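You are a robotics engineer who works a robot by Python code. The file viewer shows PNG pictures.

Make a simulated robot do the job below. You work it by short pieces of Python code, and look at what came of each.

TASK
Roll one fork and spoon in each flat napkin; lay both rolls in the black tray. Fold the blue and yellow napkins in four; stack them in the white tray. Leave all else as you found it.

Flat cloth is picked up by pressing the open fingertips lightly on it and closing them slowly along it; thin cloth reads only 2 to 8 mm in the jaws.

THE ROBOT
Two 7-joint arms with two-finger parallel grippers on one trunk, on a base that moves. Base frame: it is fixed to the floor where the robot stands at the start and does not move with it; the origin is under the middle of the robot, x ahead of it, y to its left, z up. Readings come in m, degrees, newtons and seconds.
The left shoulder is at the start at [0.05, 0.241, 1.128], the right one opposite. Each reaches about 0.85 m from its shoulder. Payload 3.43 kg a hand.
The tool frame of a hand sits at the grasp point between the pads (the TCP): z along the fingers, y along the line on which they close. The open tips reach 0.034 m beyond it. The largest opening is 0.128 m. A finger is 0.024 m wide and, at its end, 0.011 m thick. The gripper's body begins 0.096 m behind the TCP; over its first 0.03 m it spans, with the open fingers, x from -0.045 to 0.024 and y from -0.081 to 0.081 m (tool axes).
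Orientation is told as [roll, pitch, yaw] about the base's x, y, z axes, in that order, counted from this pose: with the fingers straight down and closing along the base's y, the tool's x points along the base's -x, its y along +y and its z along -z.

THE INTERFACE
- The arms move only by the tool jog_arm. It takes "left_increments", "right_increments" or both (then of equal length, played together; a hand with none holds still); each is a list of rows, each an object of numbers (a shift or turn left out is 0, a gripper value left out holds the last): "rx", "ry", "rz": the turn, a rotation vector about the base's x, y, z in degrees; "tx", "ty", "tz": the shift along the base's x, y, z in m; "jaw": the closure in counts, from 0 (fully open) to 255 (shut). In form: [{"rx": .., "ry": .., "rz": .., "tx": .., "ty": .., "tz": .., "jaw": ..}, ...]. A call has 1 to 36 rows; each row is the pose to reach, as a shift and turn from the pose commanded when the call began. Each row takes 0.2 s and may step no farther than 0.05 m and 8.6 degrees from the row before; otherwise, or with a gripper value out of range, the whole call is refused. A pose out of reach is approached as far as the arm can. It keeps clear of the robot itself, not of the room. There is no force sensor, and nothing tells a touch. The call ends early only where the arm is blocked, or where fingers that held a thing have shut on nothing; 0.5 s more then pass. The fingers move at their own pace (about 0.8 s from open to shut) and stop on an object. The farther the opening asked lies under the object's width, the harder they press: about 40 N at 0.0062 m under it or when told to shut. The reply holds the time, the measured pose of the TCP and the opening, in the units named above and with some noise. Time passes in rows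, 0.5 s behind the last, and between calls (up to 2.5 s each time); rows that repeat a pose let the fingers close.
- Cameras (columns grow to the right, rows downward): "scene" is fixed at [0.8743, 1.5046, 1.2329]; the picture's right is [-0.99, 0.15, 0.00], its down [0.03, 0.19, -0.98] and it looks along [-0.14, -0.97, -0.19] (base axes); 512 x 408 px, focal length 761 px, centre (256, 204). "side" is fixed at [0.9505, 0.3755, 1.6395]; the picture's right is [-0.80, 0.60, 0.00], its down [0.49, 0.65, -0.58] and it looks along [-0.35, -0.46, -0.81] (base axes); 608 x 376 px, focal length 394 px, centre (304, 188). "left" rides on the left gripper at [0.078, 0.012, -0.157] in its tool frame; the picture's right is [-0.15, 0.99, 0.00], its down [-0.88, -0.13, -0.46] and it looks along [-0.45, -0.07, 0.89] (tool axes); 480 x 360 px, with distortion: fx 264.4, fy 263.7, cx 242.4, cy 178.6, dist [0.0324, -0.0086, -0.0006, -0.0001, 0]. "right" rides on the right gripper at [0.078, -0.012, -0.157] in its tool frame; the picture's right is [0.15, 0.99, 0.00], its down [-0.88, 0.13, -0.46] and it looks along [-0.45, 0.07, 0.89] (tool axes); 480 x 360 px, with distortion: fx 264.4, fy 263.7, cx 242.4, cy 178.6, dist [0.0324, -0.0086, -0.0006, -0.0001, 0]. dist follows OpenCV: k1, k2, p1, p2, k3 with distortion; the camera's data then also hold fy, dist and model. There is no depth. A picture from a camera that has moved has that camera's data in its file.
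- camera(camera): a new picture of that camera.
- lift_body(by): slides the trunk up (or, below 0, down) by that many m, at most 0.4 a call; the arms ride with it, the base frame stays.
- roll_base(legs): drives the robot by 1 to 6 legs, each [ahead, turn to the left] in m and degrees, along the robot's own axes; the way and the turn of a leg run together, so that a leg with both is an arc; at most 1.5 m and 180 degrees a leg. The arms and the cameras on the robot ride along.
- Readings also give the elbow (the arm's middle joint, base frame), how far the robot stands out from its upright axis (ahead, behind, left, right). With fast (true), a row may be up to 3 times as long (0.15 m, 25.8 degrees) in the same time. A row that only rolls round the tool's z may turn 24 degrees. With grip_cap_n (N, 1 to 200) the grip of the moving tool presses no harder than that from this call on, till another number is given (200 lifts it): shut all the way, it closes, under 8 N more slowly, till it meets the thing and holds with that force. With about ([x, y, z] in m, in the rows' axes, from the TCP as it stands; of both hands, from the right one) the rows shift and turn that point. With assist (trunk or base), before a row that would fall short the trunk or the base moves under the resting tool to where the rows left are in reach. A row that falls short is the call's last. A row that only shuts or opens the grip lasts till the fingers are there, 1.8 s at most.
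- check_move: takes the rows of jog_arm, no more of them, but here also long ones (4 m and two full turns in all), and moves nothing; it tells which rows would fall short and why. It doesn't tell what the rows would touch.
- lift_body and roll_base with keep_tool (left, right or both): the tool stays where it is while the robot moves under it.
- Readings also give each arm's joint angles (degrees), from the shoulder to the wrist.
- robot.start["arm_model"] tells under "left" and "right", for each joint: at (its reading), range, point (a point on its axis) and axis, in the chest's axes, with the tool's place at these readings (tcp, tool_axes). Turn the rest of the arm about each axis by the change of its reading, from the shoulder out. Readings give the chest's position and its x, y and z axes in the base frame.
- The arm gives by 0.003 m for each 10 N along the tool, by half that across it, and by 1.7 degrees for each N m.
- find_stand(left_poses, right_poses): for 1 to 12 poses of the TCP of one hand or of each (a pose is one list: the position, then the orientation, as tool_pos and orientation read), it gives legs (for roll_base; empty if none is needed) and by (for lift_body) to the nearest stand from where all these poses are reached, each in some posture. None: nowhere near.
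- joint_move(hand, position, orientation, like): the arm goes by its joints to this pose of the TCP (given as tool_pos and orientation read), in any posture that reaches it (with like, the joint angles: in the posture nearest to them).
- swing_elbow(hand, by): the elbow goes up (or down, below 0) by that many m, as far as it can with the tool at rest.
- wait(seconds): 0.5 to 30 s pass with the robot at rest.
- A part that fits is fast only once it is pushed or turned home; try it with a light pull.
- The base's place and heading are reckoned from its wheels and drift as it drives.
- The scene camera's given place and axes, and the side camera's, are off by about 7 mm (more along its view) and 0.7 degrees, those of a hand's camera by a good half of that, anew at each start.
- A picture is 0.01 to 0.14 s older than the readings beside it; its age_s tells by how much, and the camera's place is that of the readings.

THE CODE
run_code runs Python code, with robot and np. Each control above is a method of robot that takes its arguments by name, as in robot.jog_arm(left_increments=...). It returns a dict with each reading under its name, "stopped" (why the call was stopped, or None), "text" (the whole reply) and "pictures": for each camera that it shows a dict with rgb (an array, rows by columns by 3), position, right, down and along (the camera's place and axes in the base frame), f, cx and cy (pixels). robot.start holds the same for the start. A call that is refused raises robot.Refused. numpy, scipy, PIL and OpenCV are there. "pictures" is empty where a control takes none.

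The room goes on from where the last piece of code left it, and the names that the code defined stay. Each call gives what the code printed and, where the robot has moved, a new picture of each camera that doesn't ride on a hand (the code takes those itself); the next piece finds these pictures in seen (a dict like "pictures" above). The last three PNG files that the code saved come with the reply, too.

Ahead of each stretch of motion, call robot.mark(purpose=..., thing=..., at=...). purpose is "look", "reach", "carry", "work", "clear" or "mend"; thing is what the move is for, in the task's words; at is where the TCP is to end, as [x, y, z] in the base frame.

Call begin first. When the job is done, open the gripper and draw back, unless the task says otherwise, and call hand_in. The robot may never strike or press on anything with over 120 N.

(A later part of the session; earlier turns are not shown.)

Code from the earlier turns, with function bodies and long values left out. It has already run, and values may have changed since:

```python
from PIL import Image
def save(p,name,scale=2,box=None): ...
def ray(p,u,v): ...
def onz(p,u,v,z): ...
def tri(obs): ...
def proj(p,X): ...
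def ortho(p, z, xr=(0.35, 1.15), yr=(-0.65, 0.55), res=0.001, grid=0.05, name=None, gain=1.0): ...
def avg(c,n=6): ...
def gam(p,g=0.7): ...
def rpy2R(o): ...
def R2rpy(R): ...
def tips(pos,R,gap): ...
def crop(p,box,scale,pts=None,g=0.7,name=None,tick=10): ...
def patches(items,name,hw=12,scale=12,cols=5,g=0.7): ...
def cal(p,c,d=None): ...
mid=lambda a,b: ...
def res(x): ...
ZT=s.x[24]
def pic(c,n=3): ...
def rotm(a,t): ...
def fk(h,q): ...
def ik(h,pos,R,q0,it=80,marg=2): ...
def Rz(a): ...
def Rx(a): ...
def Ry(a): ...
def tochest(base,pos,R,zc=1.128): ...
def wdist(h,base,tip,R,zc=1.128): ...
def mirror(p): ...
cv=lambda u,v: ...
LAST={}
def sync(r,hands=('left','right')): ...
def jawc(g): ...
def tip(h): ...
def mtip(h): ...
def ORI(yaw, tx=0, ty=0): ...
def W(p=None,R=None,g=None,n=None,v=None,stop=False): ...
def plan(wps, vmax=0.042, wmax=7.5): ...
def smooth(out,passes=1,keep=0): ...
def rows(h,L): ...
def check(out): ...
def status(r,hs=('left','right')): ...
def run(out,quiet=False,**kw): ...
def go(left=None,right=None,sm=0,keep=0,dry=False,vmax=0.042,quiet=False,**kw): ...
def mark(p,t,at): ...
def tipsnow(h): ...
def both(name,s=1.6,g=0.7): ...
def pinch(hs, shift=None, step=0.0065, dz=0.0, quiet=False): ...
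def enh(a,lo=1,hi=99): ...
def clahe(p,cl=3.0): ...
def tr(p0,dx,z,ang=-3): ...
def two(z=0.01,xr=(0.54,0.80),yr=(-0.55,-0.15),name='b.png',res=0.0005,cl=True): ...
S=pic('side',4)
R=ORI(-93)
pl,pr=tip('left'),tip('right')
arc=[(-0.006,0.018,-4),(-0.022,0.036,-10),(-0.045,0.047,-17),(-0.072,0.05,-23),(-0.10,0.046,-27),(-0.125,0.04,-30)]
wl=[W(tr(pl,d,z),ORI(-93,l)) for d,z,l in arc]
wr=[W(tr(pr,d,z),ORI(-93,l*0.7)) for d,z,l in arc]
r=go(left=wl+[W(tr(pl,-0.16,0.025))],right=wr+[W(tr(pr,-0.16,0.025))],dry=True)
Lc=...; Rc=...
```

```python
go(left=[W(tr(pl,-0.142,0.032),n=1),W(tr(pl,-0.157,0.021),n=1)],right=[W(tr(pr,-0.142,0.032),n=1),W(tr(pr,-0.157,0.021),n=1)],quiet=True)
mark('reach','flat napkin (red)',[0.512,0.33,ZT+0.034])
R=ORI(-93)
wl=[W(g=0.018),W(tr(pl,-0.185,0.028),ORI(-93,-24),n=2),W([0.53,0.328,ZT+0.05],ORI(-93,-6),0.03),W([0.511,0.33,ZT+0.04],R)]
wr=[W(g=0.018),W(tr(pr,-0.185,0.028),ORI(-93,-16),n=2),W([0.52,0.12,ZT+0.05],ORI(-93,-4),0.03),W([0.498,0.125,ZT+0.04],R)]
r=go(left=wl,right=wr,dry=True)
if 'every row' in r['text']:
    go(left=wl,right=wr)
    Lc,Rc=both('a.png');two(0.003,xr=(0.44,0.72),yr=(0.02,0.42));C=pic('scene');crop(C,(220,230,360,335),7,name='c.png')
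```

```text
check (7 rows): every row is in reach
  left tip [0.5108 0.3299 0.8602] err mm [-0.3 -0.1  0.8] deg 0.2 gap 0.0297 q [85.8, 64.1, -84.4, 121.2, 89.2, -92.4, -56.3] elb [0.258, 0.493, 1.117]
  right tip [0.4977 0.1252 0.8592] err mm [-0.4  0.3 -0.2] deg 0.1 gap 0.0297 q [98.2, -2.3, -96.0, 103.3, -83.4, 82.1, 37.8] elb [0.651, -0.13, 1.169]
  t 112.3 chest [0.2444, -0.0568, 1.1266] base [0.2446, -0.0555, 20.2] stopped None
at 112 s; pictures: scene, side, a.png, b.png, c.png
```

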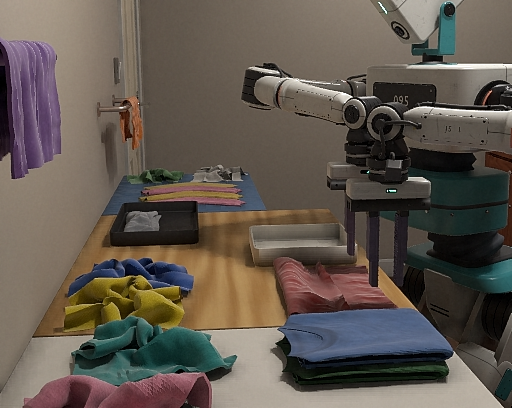

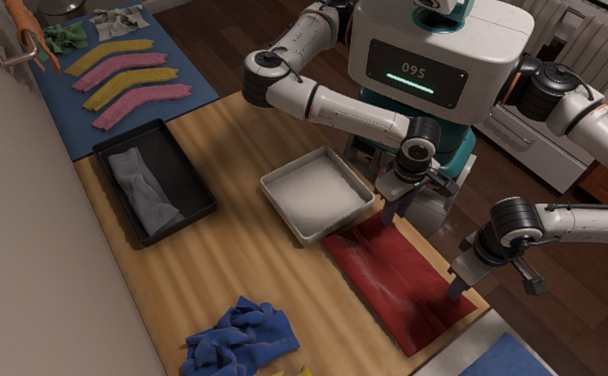

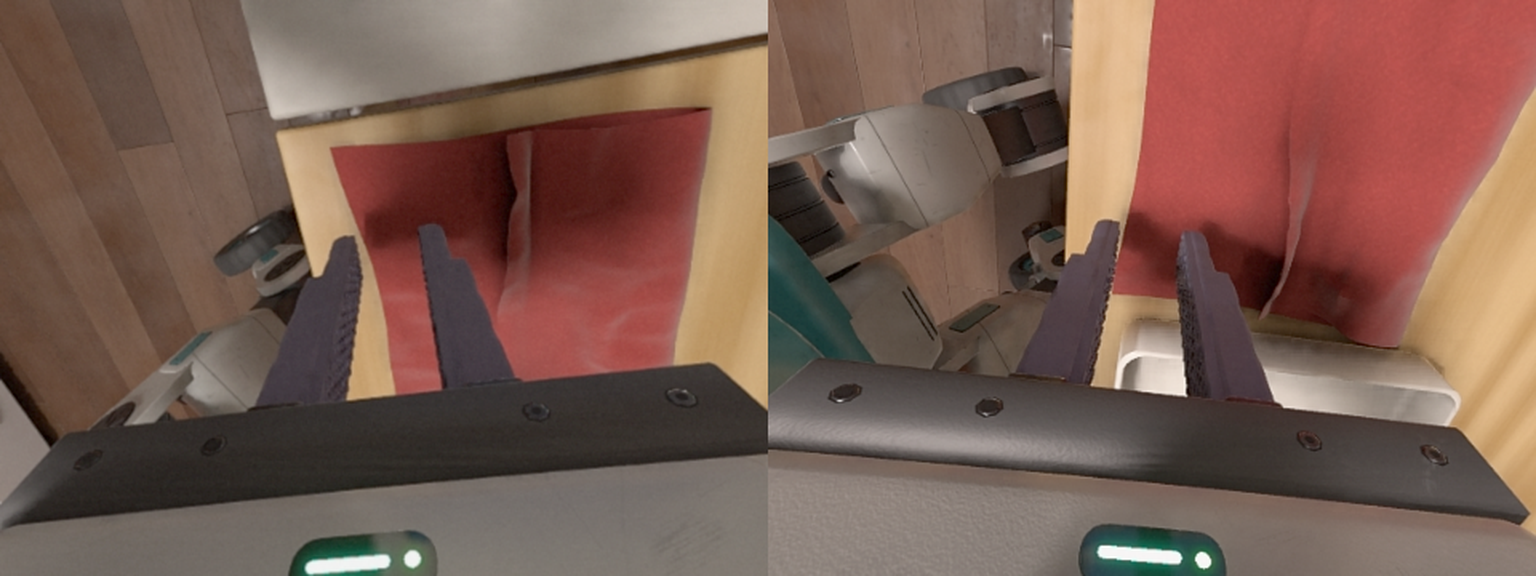

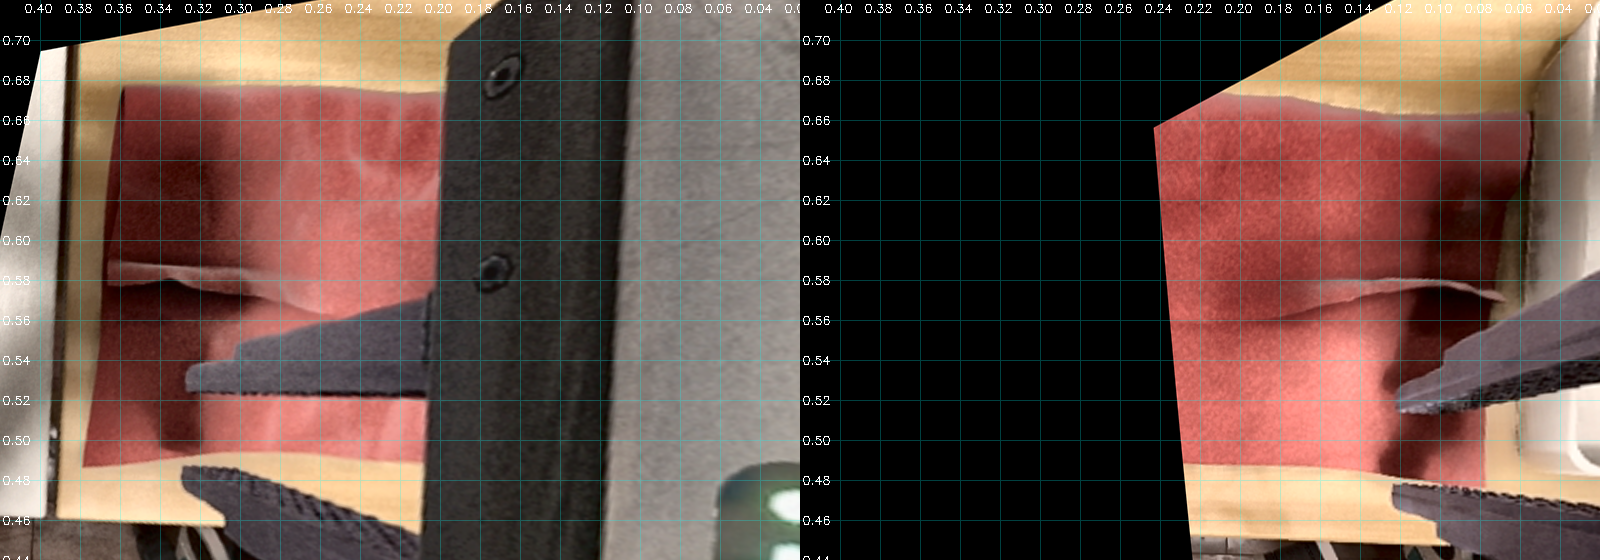

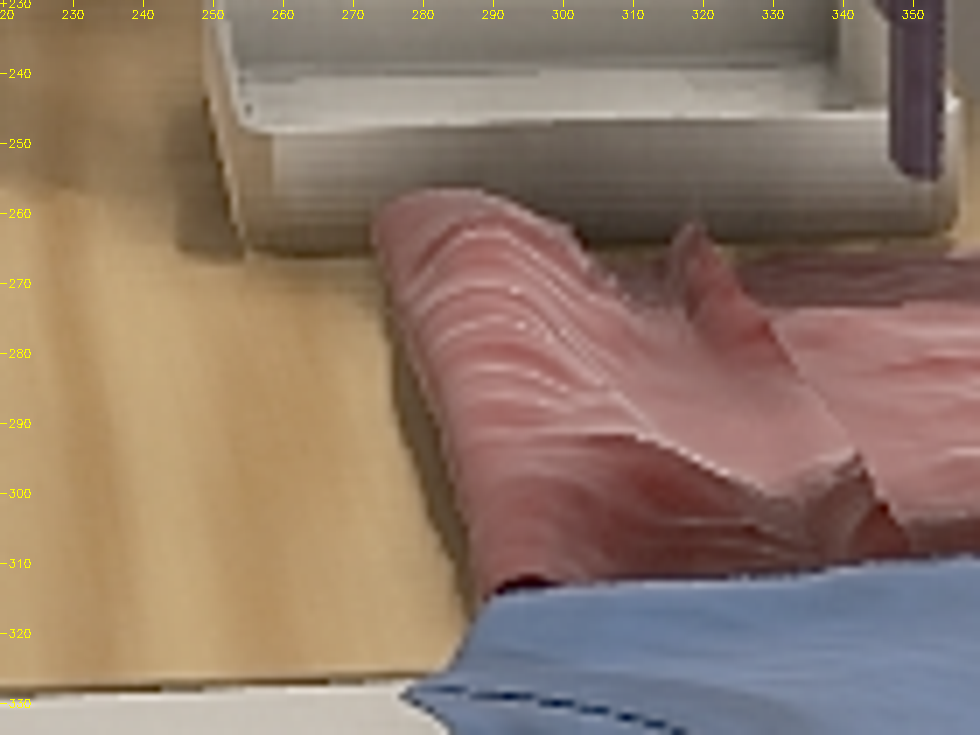

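```python
go(left=[W([0.5125,0.33,ZT+0.012],n=1),W([0.5125,0.33,ZT+0.0002],n=2)],right=[W([0.501,0.125,ZT+0.012],n=1),W([0.501,0.125,ZT+0.0002],n=2)],quiet=True)
mark('work','flat napkin (red)',[0.71,0.32,ZT+0.06])
pinch(['left','right'],{'left':[0.011,-0.0006,0],'right':[0.011,-0.0006,0]})
assert min(LAST['left_finger_gap'],LAST['right_finger_gap'])>0.001
pl,pr=tip('left'),tip('right')
arc=[(0.006,0.02,0),(0.025,0.043,0),(0.052,0.06,3),(0.085,0.069,6),(0.118,0.066,8),(0.148,0.053,8),(0.175,0.036,6)]
go(left=[W(tr(pl,d,z,-4),ORI(-93,l*0.6)) for d,z,l in arc],right=[W(tr(pr,d,z,-4),ORI(-93,l)) for d,z,l in arc])
Lc,Rc=both('a.png');two(0.008,xr=(0.54,0.8),yr=(0.02,0.42));C=pic('scene');crop(C,(220,230,360,335),7,name='c.png')
```

```text
left tip [0.5231 0.3287 0.8212] err mm [-0.3 -0.8  1.6] deg 0.1 gap 0.0018 q [81.1, 61.4, -86.5, 118.1, 84.3, -88.4, -56.7] elb [0.271, 0.49, 1.102]
  right tip [0.5108 0.1243 0.8209] err mm [-1.   0.   1.3] deg 0.4 gap 0.0015 q [94.5, -1.3, -100.3, 101.9, -87.3, 78.8, 35.4] elb [0.655, -0.134, 1.147]
  t 115.4 chest [0.244, -0.0569, 1.1266] base [0.2446, -0.0555, 20.2] stopped None
  left tip [0.6978 0.3168 0.8562] err mm [-0.2 -0.4  0.7] deg 0.2 gap 0.0018 q [88.4, 28.2, -87.3, 69.5, 89.4, -94.8, -72.2] elb [0.428, 0.406, 1.119]
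  right tip [0.6859 0.1119 0.8554] err mm [-0.8 -0.1 -0.1] deg 0.4 gap 0.0015 q [93.3, 8.7, -95.4, 75.0, -79.8, 86.9, -1.3] elb [0.674, -0.184, 1.142]
  t 117.3 chest [0.2441, -0.0567, 1.126] base [0.2446, -0.0555, 20.2] stopped None
at 117 s; pictures: scene, side, a.png, b.png, c.png
```

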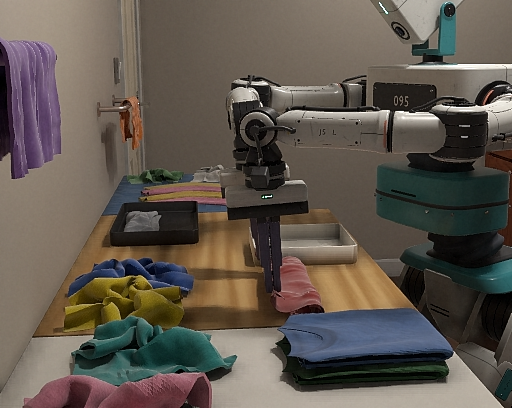

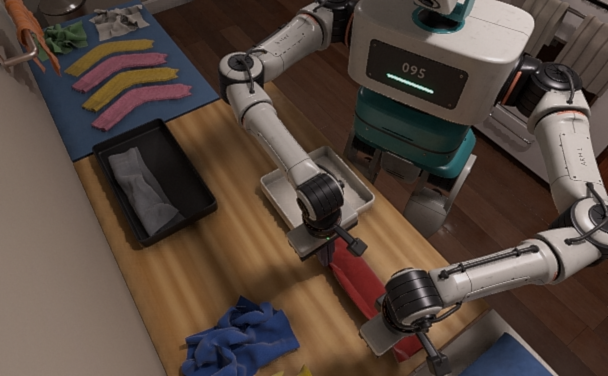

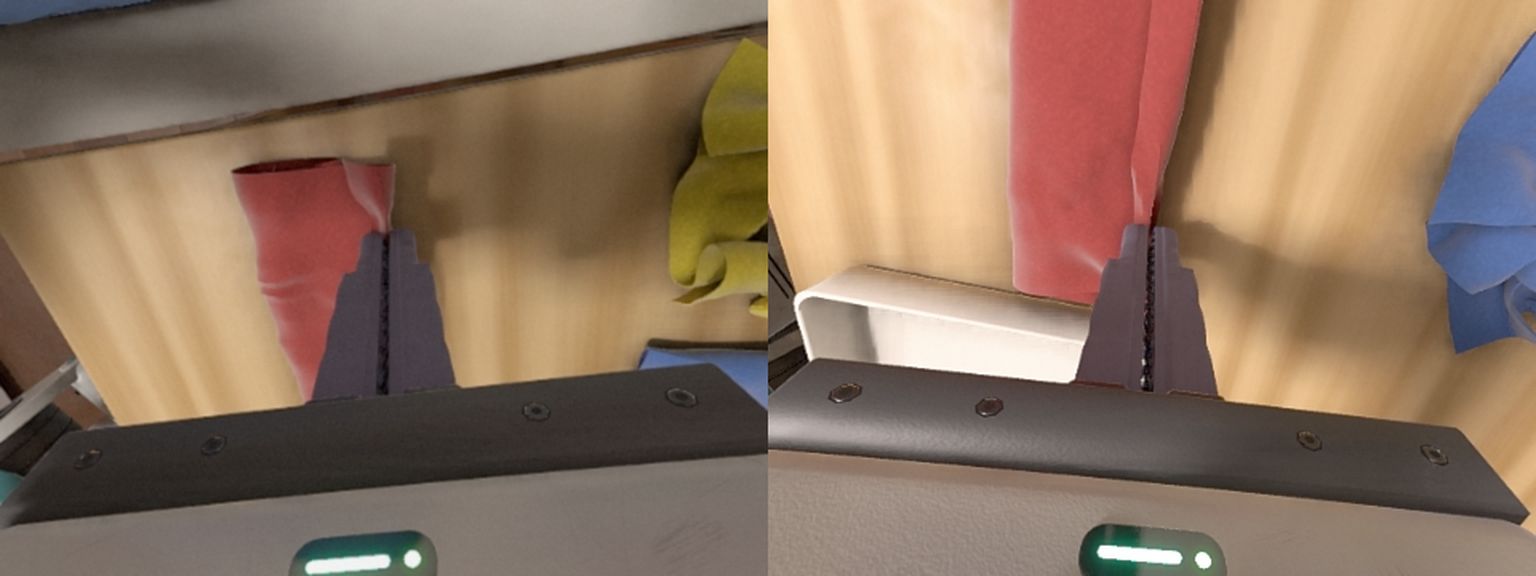

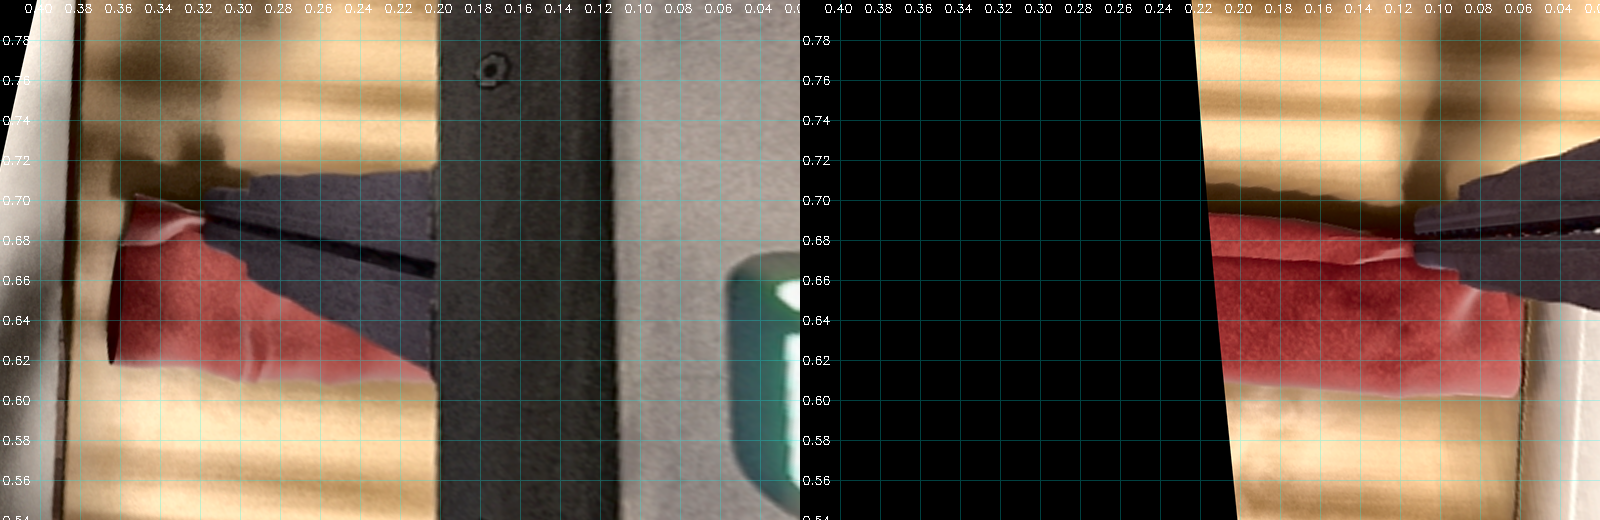

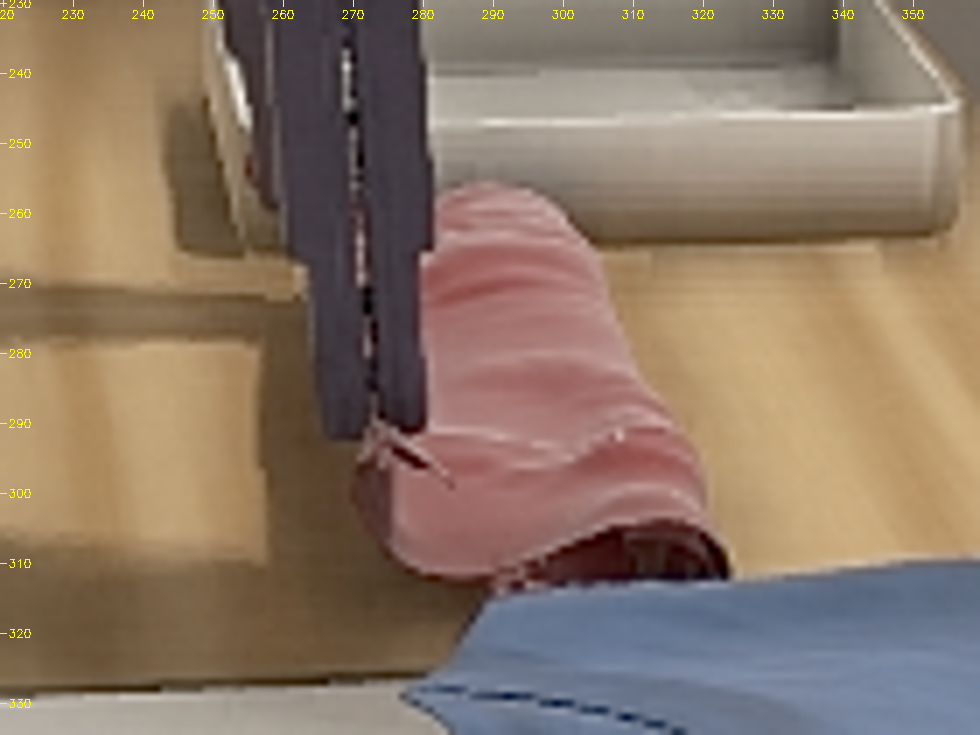

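```python
go(left=[W(tr(pl,0.188,0.024,-4),ORI(-93),n=1),W(tr(pl,0.193,0.010,-4),n=1)],right=[W(tr(pr,0.188,0.024,-4),ORI(-93),n=1),W(tr(pr,0.193,0.010,-4),n=1)],quiet=True)
mark('reach','roll (red)',[0.65,0.205,ZT+0.036])
wl=[W(g=0.016),W(tr(pl,0.215,0.013,-4),n=2),W(tr(pl,0.228,0.035,-4),n=1),W([0.73,0.36,ZT+0.10],g=0.03),W([0.69,0.42,ZT+0.14],ORI(-85))]
wr=[W(g=0.016),W(tr(pr,0.215,0.013,-4),n=2),W(tr(pr,0.228,0.035,-4),n=1),W([0.69,0.14,ZT+0.085],g=0.06),W([0.652,0.20,ZT+0.075],g=0.09)]
r=go(left=wl,right=wr,dry=True)
if 'every row' in r['text']:
    go(left=wl,right=wr)
    Lc,Rc=both('a.png');two(0.008,xr=(0.54,0.8),yr=(0.02,0.42));C=pic('scene');crop(C,(220,230,360,335),7,name='c.png')
```

```text
check (8 rows): every row is in reach
  left tip [0.6899 0.4194 0.9597] err mm [-0.1 -0.5  0.3] deg 0.1 gap 0.0297 q [97.9, 35.5, -83.8, 61.3, 90.7, -102.5, -78.8] elb [0.396, 0.431, 1.164]
  right tip [0.652 0.2   0.894] err mm [-0.1  0.1 -0.4] deg 0.2 gap 0.0903 q [98.6, -8.7, -95.2, 61.9, -79.6, 88.5, 3.2] elb [0.633, -0.099, 1.169]
  t 120.8 chest [0.2445, -0.0568, 1.1259] base [0.2446, -0.0555, 20.2] stopped None
at 121 s; pictures: scene, side, a.png, b.png, c.png
```

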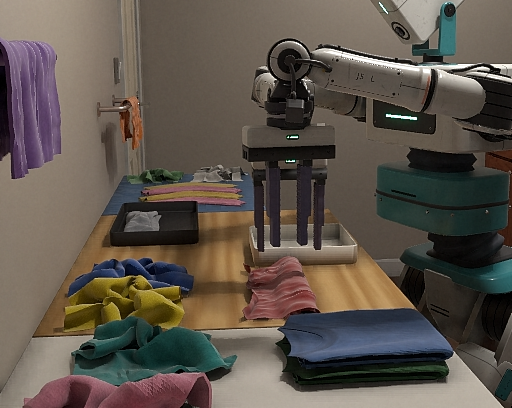

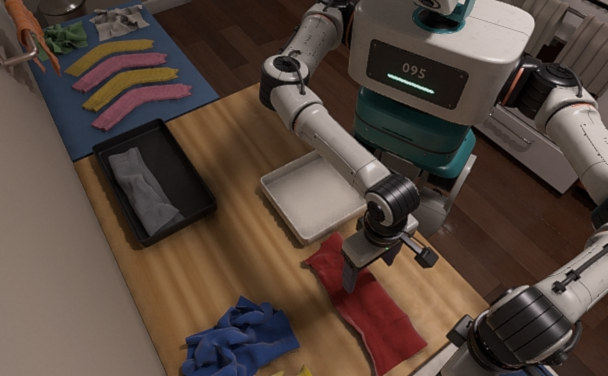

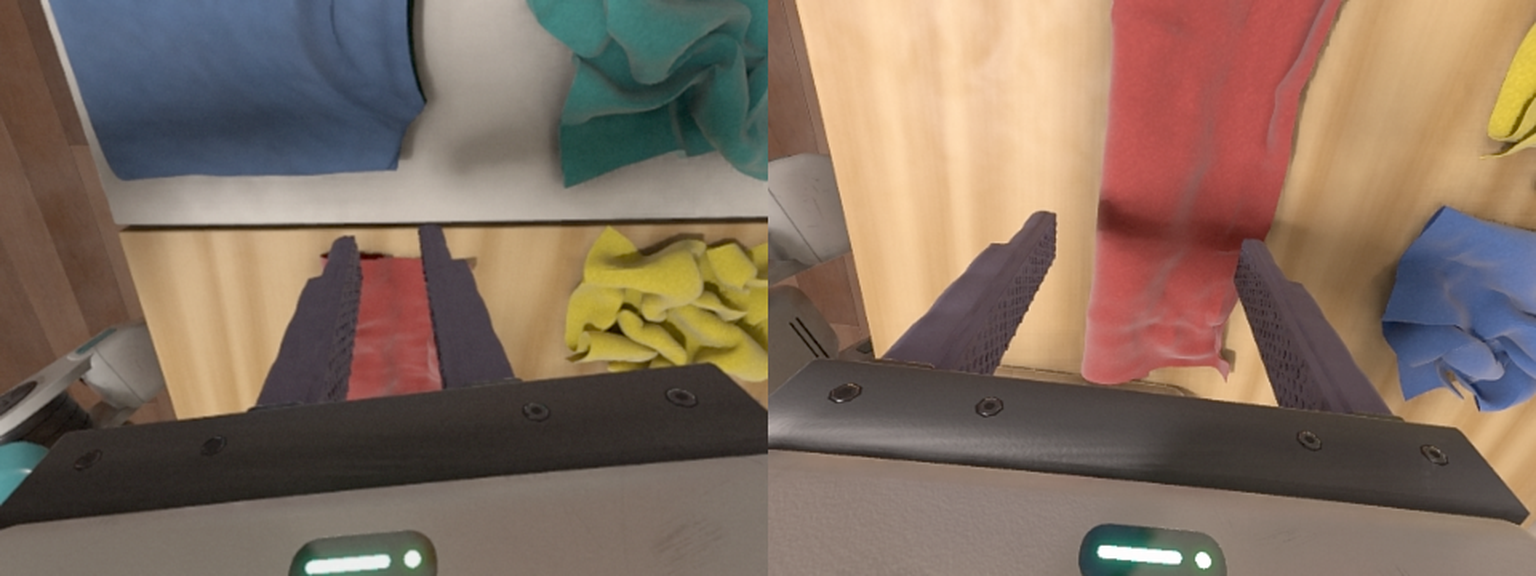

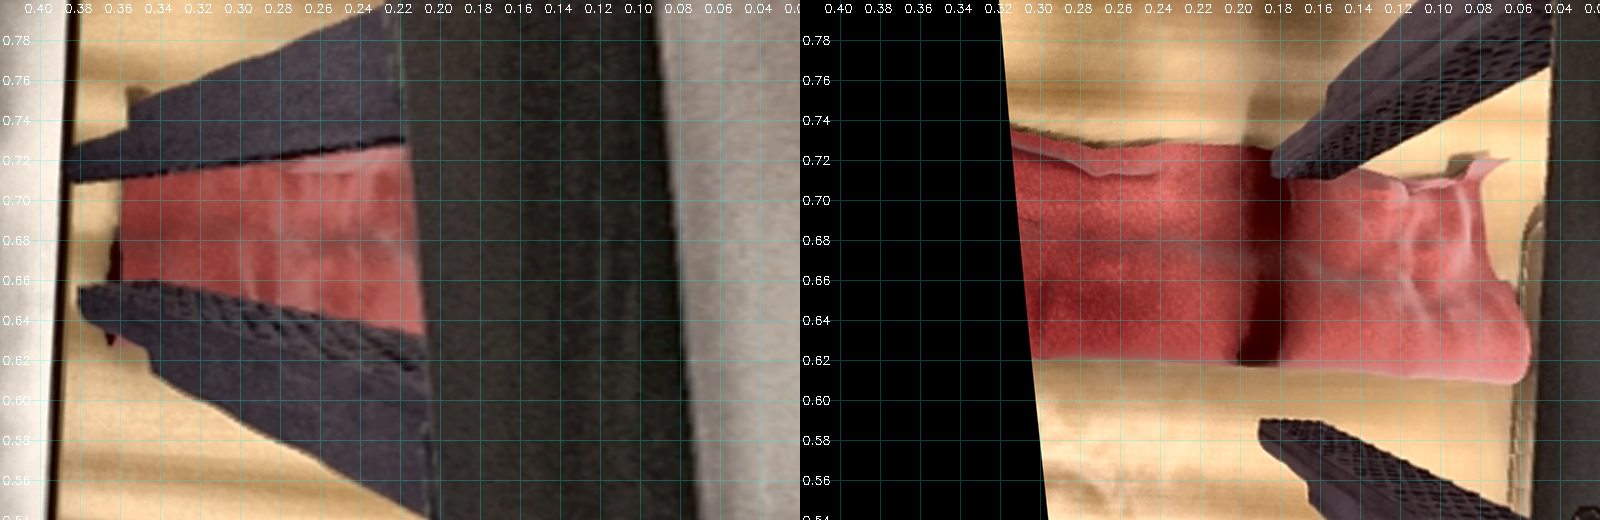

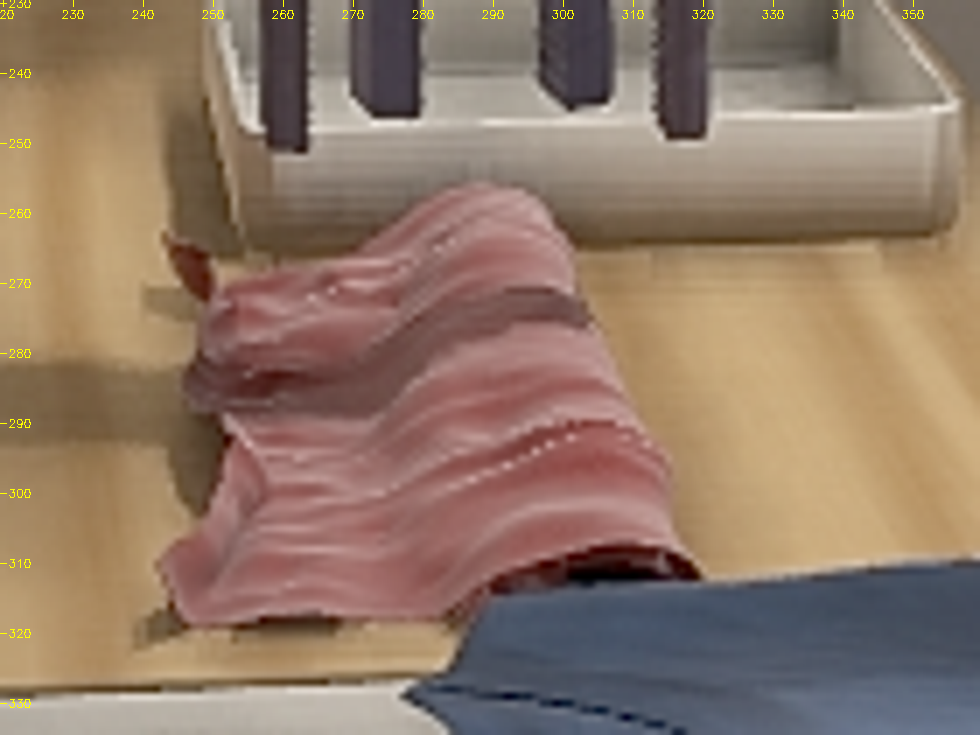

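```python
R=ORI(-93)
go(right=[W([0.647,0.205,ZT+0.035],R,0.082,n=1),W([0.647,0.205,ZT+0.012],n=1),W([0.647,0.205,ZT+0.002],n=1),W(n=1),W(g=0.03,n=4),W(g=0,n=2),W(n=2)],grip_cap_n=25)
Rc=pic('right');a=gam(Rc)
mark('carry','roll (red)',[0.84,-0.335,ZT+0.05])
go(right=[W([0.652,0.205,ZT+0.015],n=1),W([0.672,0.205,ZT+0.04],n=2),W([0.71,0.19,ZT+0.075],n=2)])
Rc=pic('right');save(np.hstack([a,gam(Rc)]),'a.png',1.6);S=pic('side');crop(S,(250,170,440,376),5,name='b.png');C=pic('scene');crop(C,(200,200,340,320),7,name='c.png')
```

```text
right tip [0.6465 0.2055 0.8218] err mm [-0.6  0.5  0.4] deg 0.2 gap 0.0126 q [91.7, -10.1, -99.7, 61.5, -83.8, 82.0, 4.1] elb [0.632, -0.092, 1.131]
  t 125.6 chest [0.2443, -0.0567, 1.1259] base [0.2446, -0.0555, 20.2] stopped None
  right tip [0.7099 0.1901 0.895 ] err mm [-0.1  0.1  0.6] deg 0.2 gap 0.0123 q [97.6, -8.3, -95.5, 51.4, -80.1, 89.6, -7.7] elb [0.635, -0.101, 1.164]
  t 127.0 chest [0.2444, -0.0567, 1.1259] base [0.2446, -0.0555, 20.2] stopped None
at 129 s; pictures: scene, side, a.png, b.png, c.png
```

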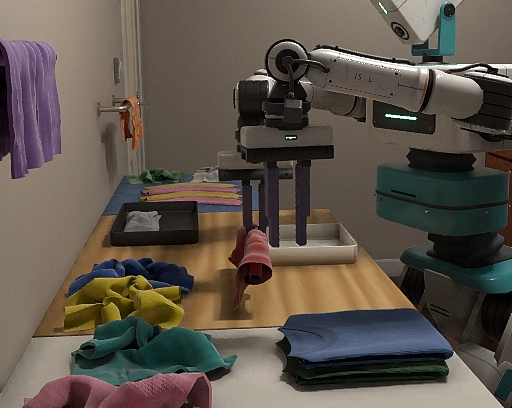

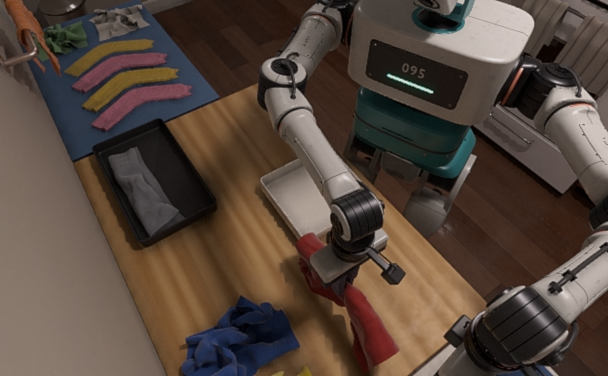

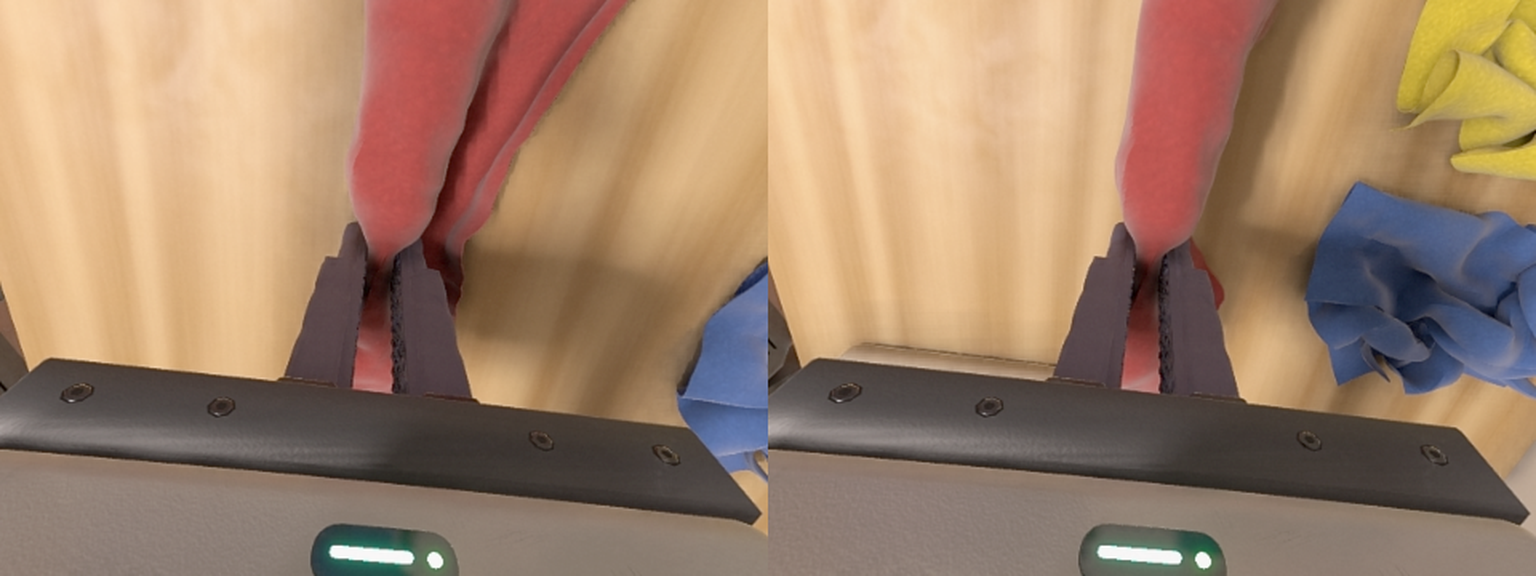

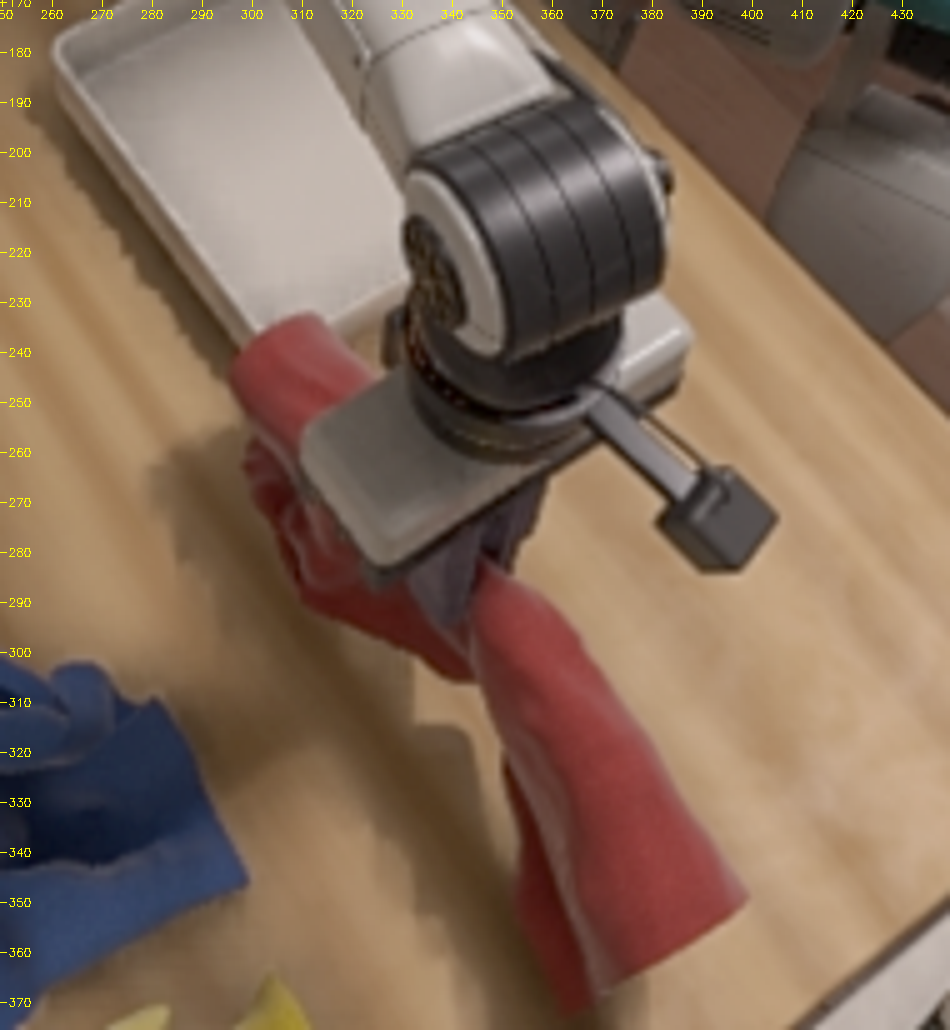

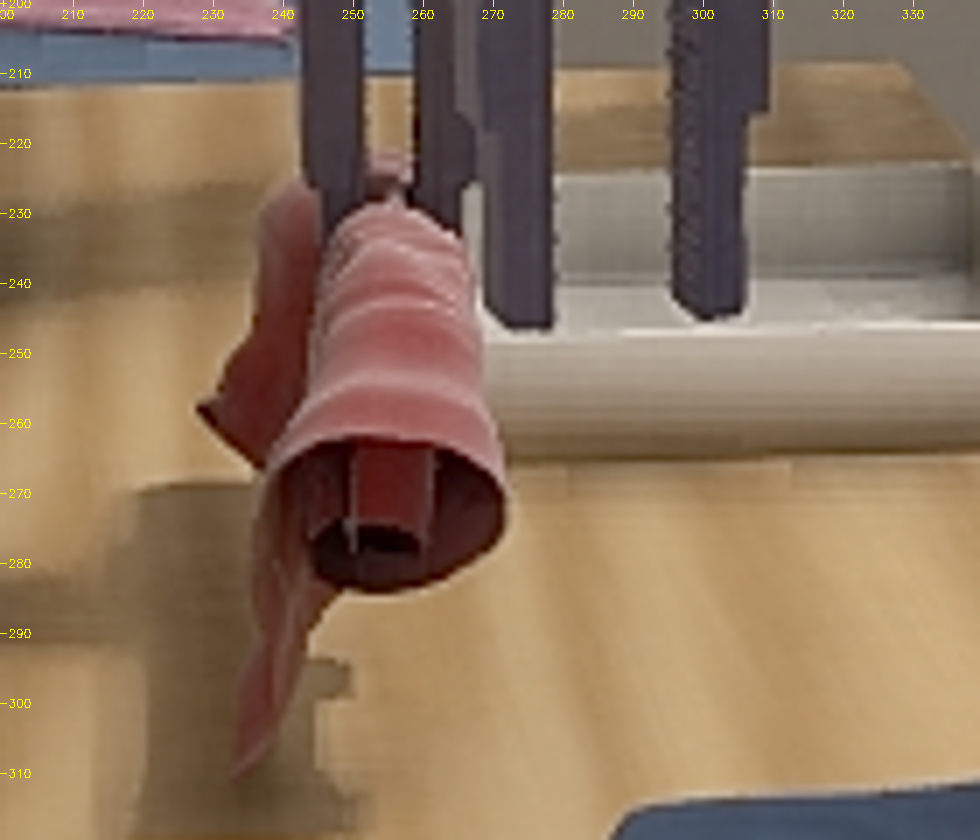

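```python
w=[W([0.725,0.15,ZT+0.095]),W([0.725,-0.29,ZT+0.095],ORI(-92.7,5)),W([0.735,-0.335,ZT+0.07],ORI(-92.7,8))]
path=[(0.765,-0.338,0.057,10),(0.795,-0.339,0.054,10),(0.82,-0.34,0.049,8),(0.838,-0.34,0.034,4),(0.85,-0.341,0.021,0)]
w+=[W([x,y,ZT+z],ORI(-92.7,l),v=0.028) for x,y,z,l in path]
r=go(right=w,sm=1,keep=4,dry=True)
if 'every row' in r['text']:
    go(right=w,sm=1,keep=4)
    Rc=pic('right');save(gam(Rc),'a.png',2);S=pic('side');crop(S,(80,95,230,255),6,name='b.png',g=0.55);C=pic('scene');crop(C,(100,160,210,250),9,name='c.png')
```

```text
check (22 rows): every row is in reach
  right tip [ 0.8496 -0.3413  0.8402] err mm [-0.5 -0.2 -0.2] deg 0.2 gap 0.0123 q [96.7, 70.1, -101.5, 83.9, -87.3, 85.1, -53.4] elb [0.589, -0.49, 1.135]
  t 135.8 chest [0.2443, -0.0568, 1.1243] base [0.2446, -0.0555, 20.2] stopped None
at 137 s; pictures: scene, side, a.png, b.png, c.png
```

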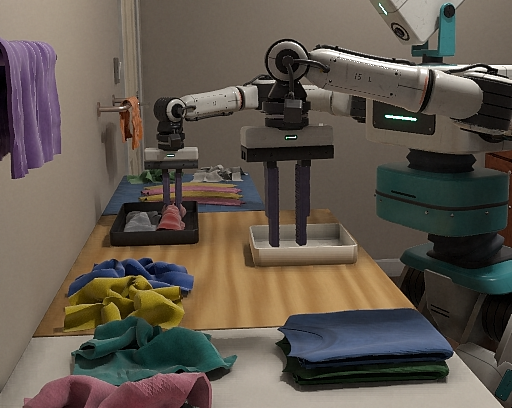

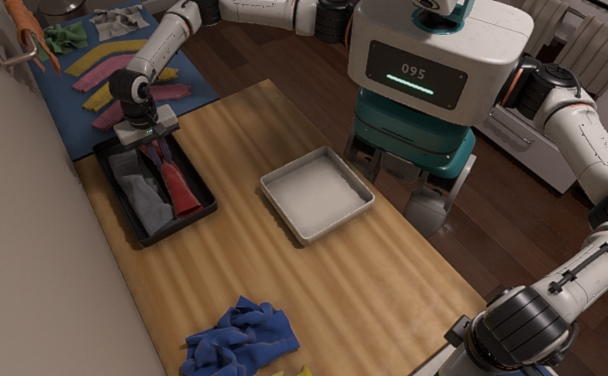

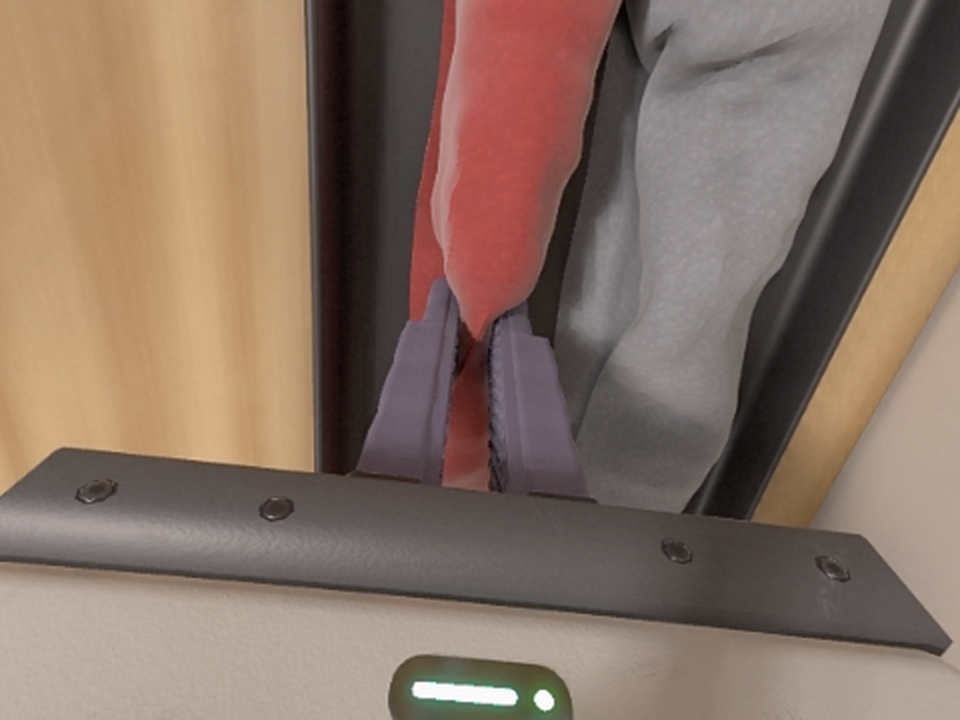

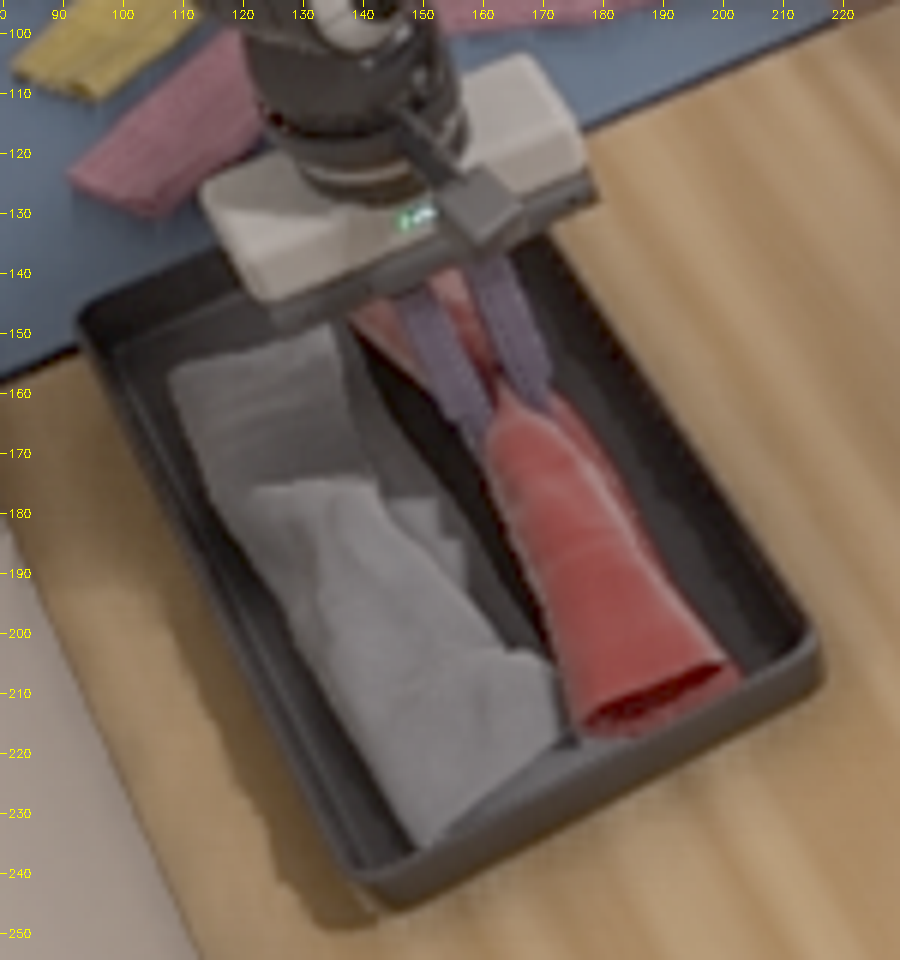

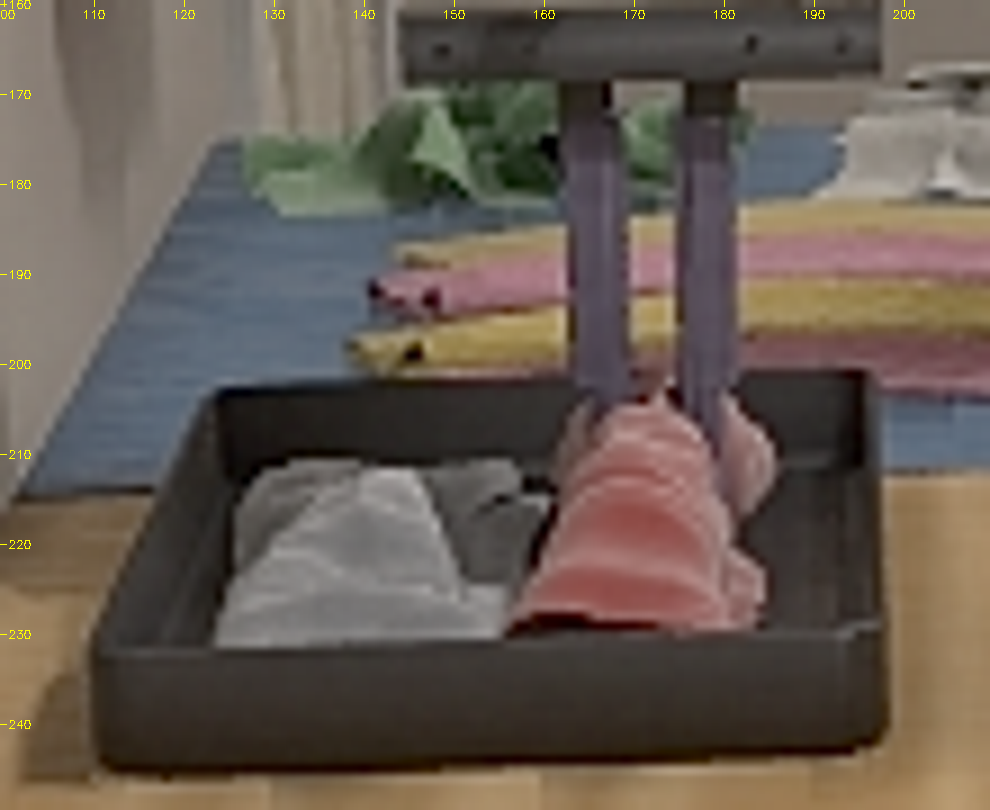

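```python
mark('carry','roll (red)',[0.83,-0.341,ZT+0.045])
go(right=[W([0.843,-0.341,ZT+0.014],ORI(-92.7,-6),n=1),W([0.836,-0.341,ZT+0.0115],ORI(-92.7,-10),n=2)],quiet=True)
mark('clear','roll (red)',[0.86,-0.33,ZT+0.13])
Rr=ORI(-92.7,-10);ax=Rr[:,2];p=tip('right')
go(right=[W(g=0.024,n=1),W(p+[0,0,0.001],g=0.036,n=1),W(n=1),W(p-ax*0.03,n=2),W(p-ax*0.065,n=1),W([0.87,-0.325,ZT+0.11],ORI(-92.7,-3),0.06)])
Rc=pic('right');save(gam(Rc),'a.png',2);S=pic('side');C=pic('scene');crop(C,(100,160,210,250),9,name='c.png')
Image.fromarray(np.hstack([ortho(clahe(p),ZT+0.012,xr=(0.76,1.02),yr=(-0.54,-0.14),res=0.0005,grid=0.02) for p in (Rc,S)])).save('b.png')
```

```text
right tip [ 0.8697 -0.3248  0.9302] err mm [-0.2  0.3  0.8] deg 0.3 gap 0.0603 q [102.7, 66.2, -93.9, 80.5, -88.0, 96.3, -52.8] elb [0.601, -0.476, 1.154]
  t 140.3 chest [0.2443, -0.0567, 1.1243] base [0.2446, -0.0555, 20.2] stopped None
at 140 s; pictures: scene, side, a.png, c.png, b.png
```

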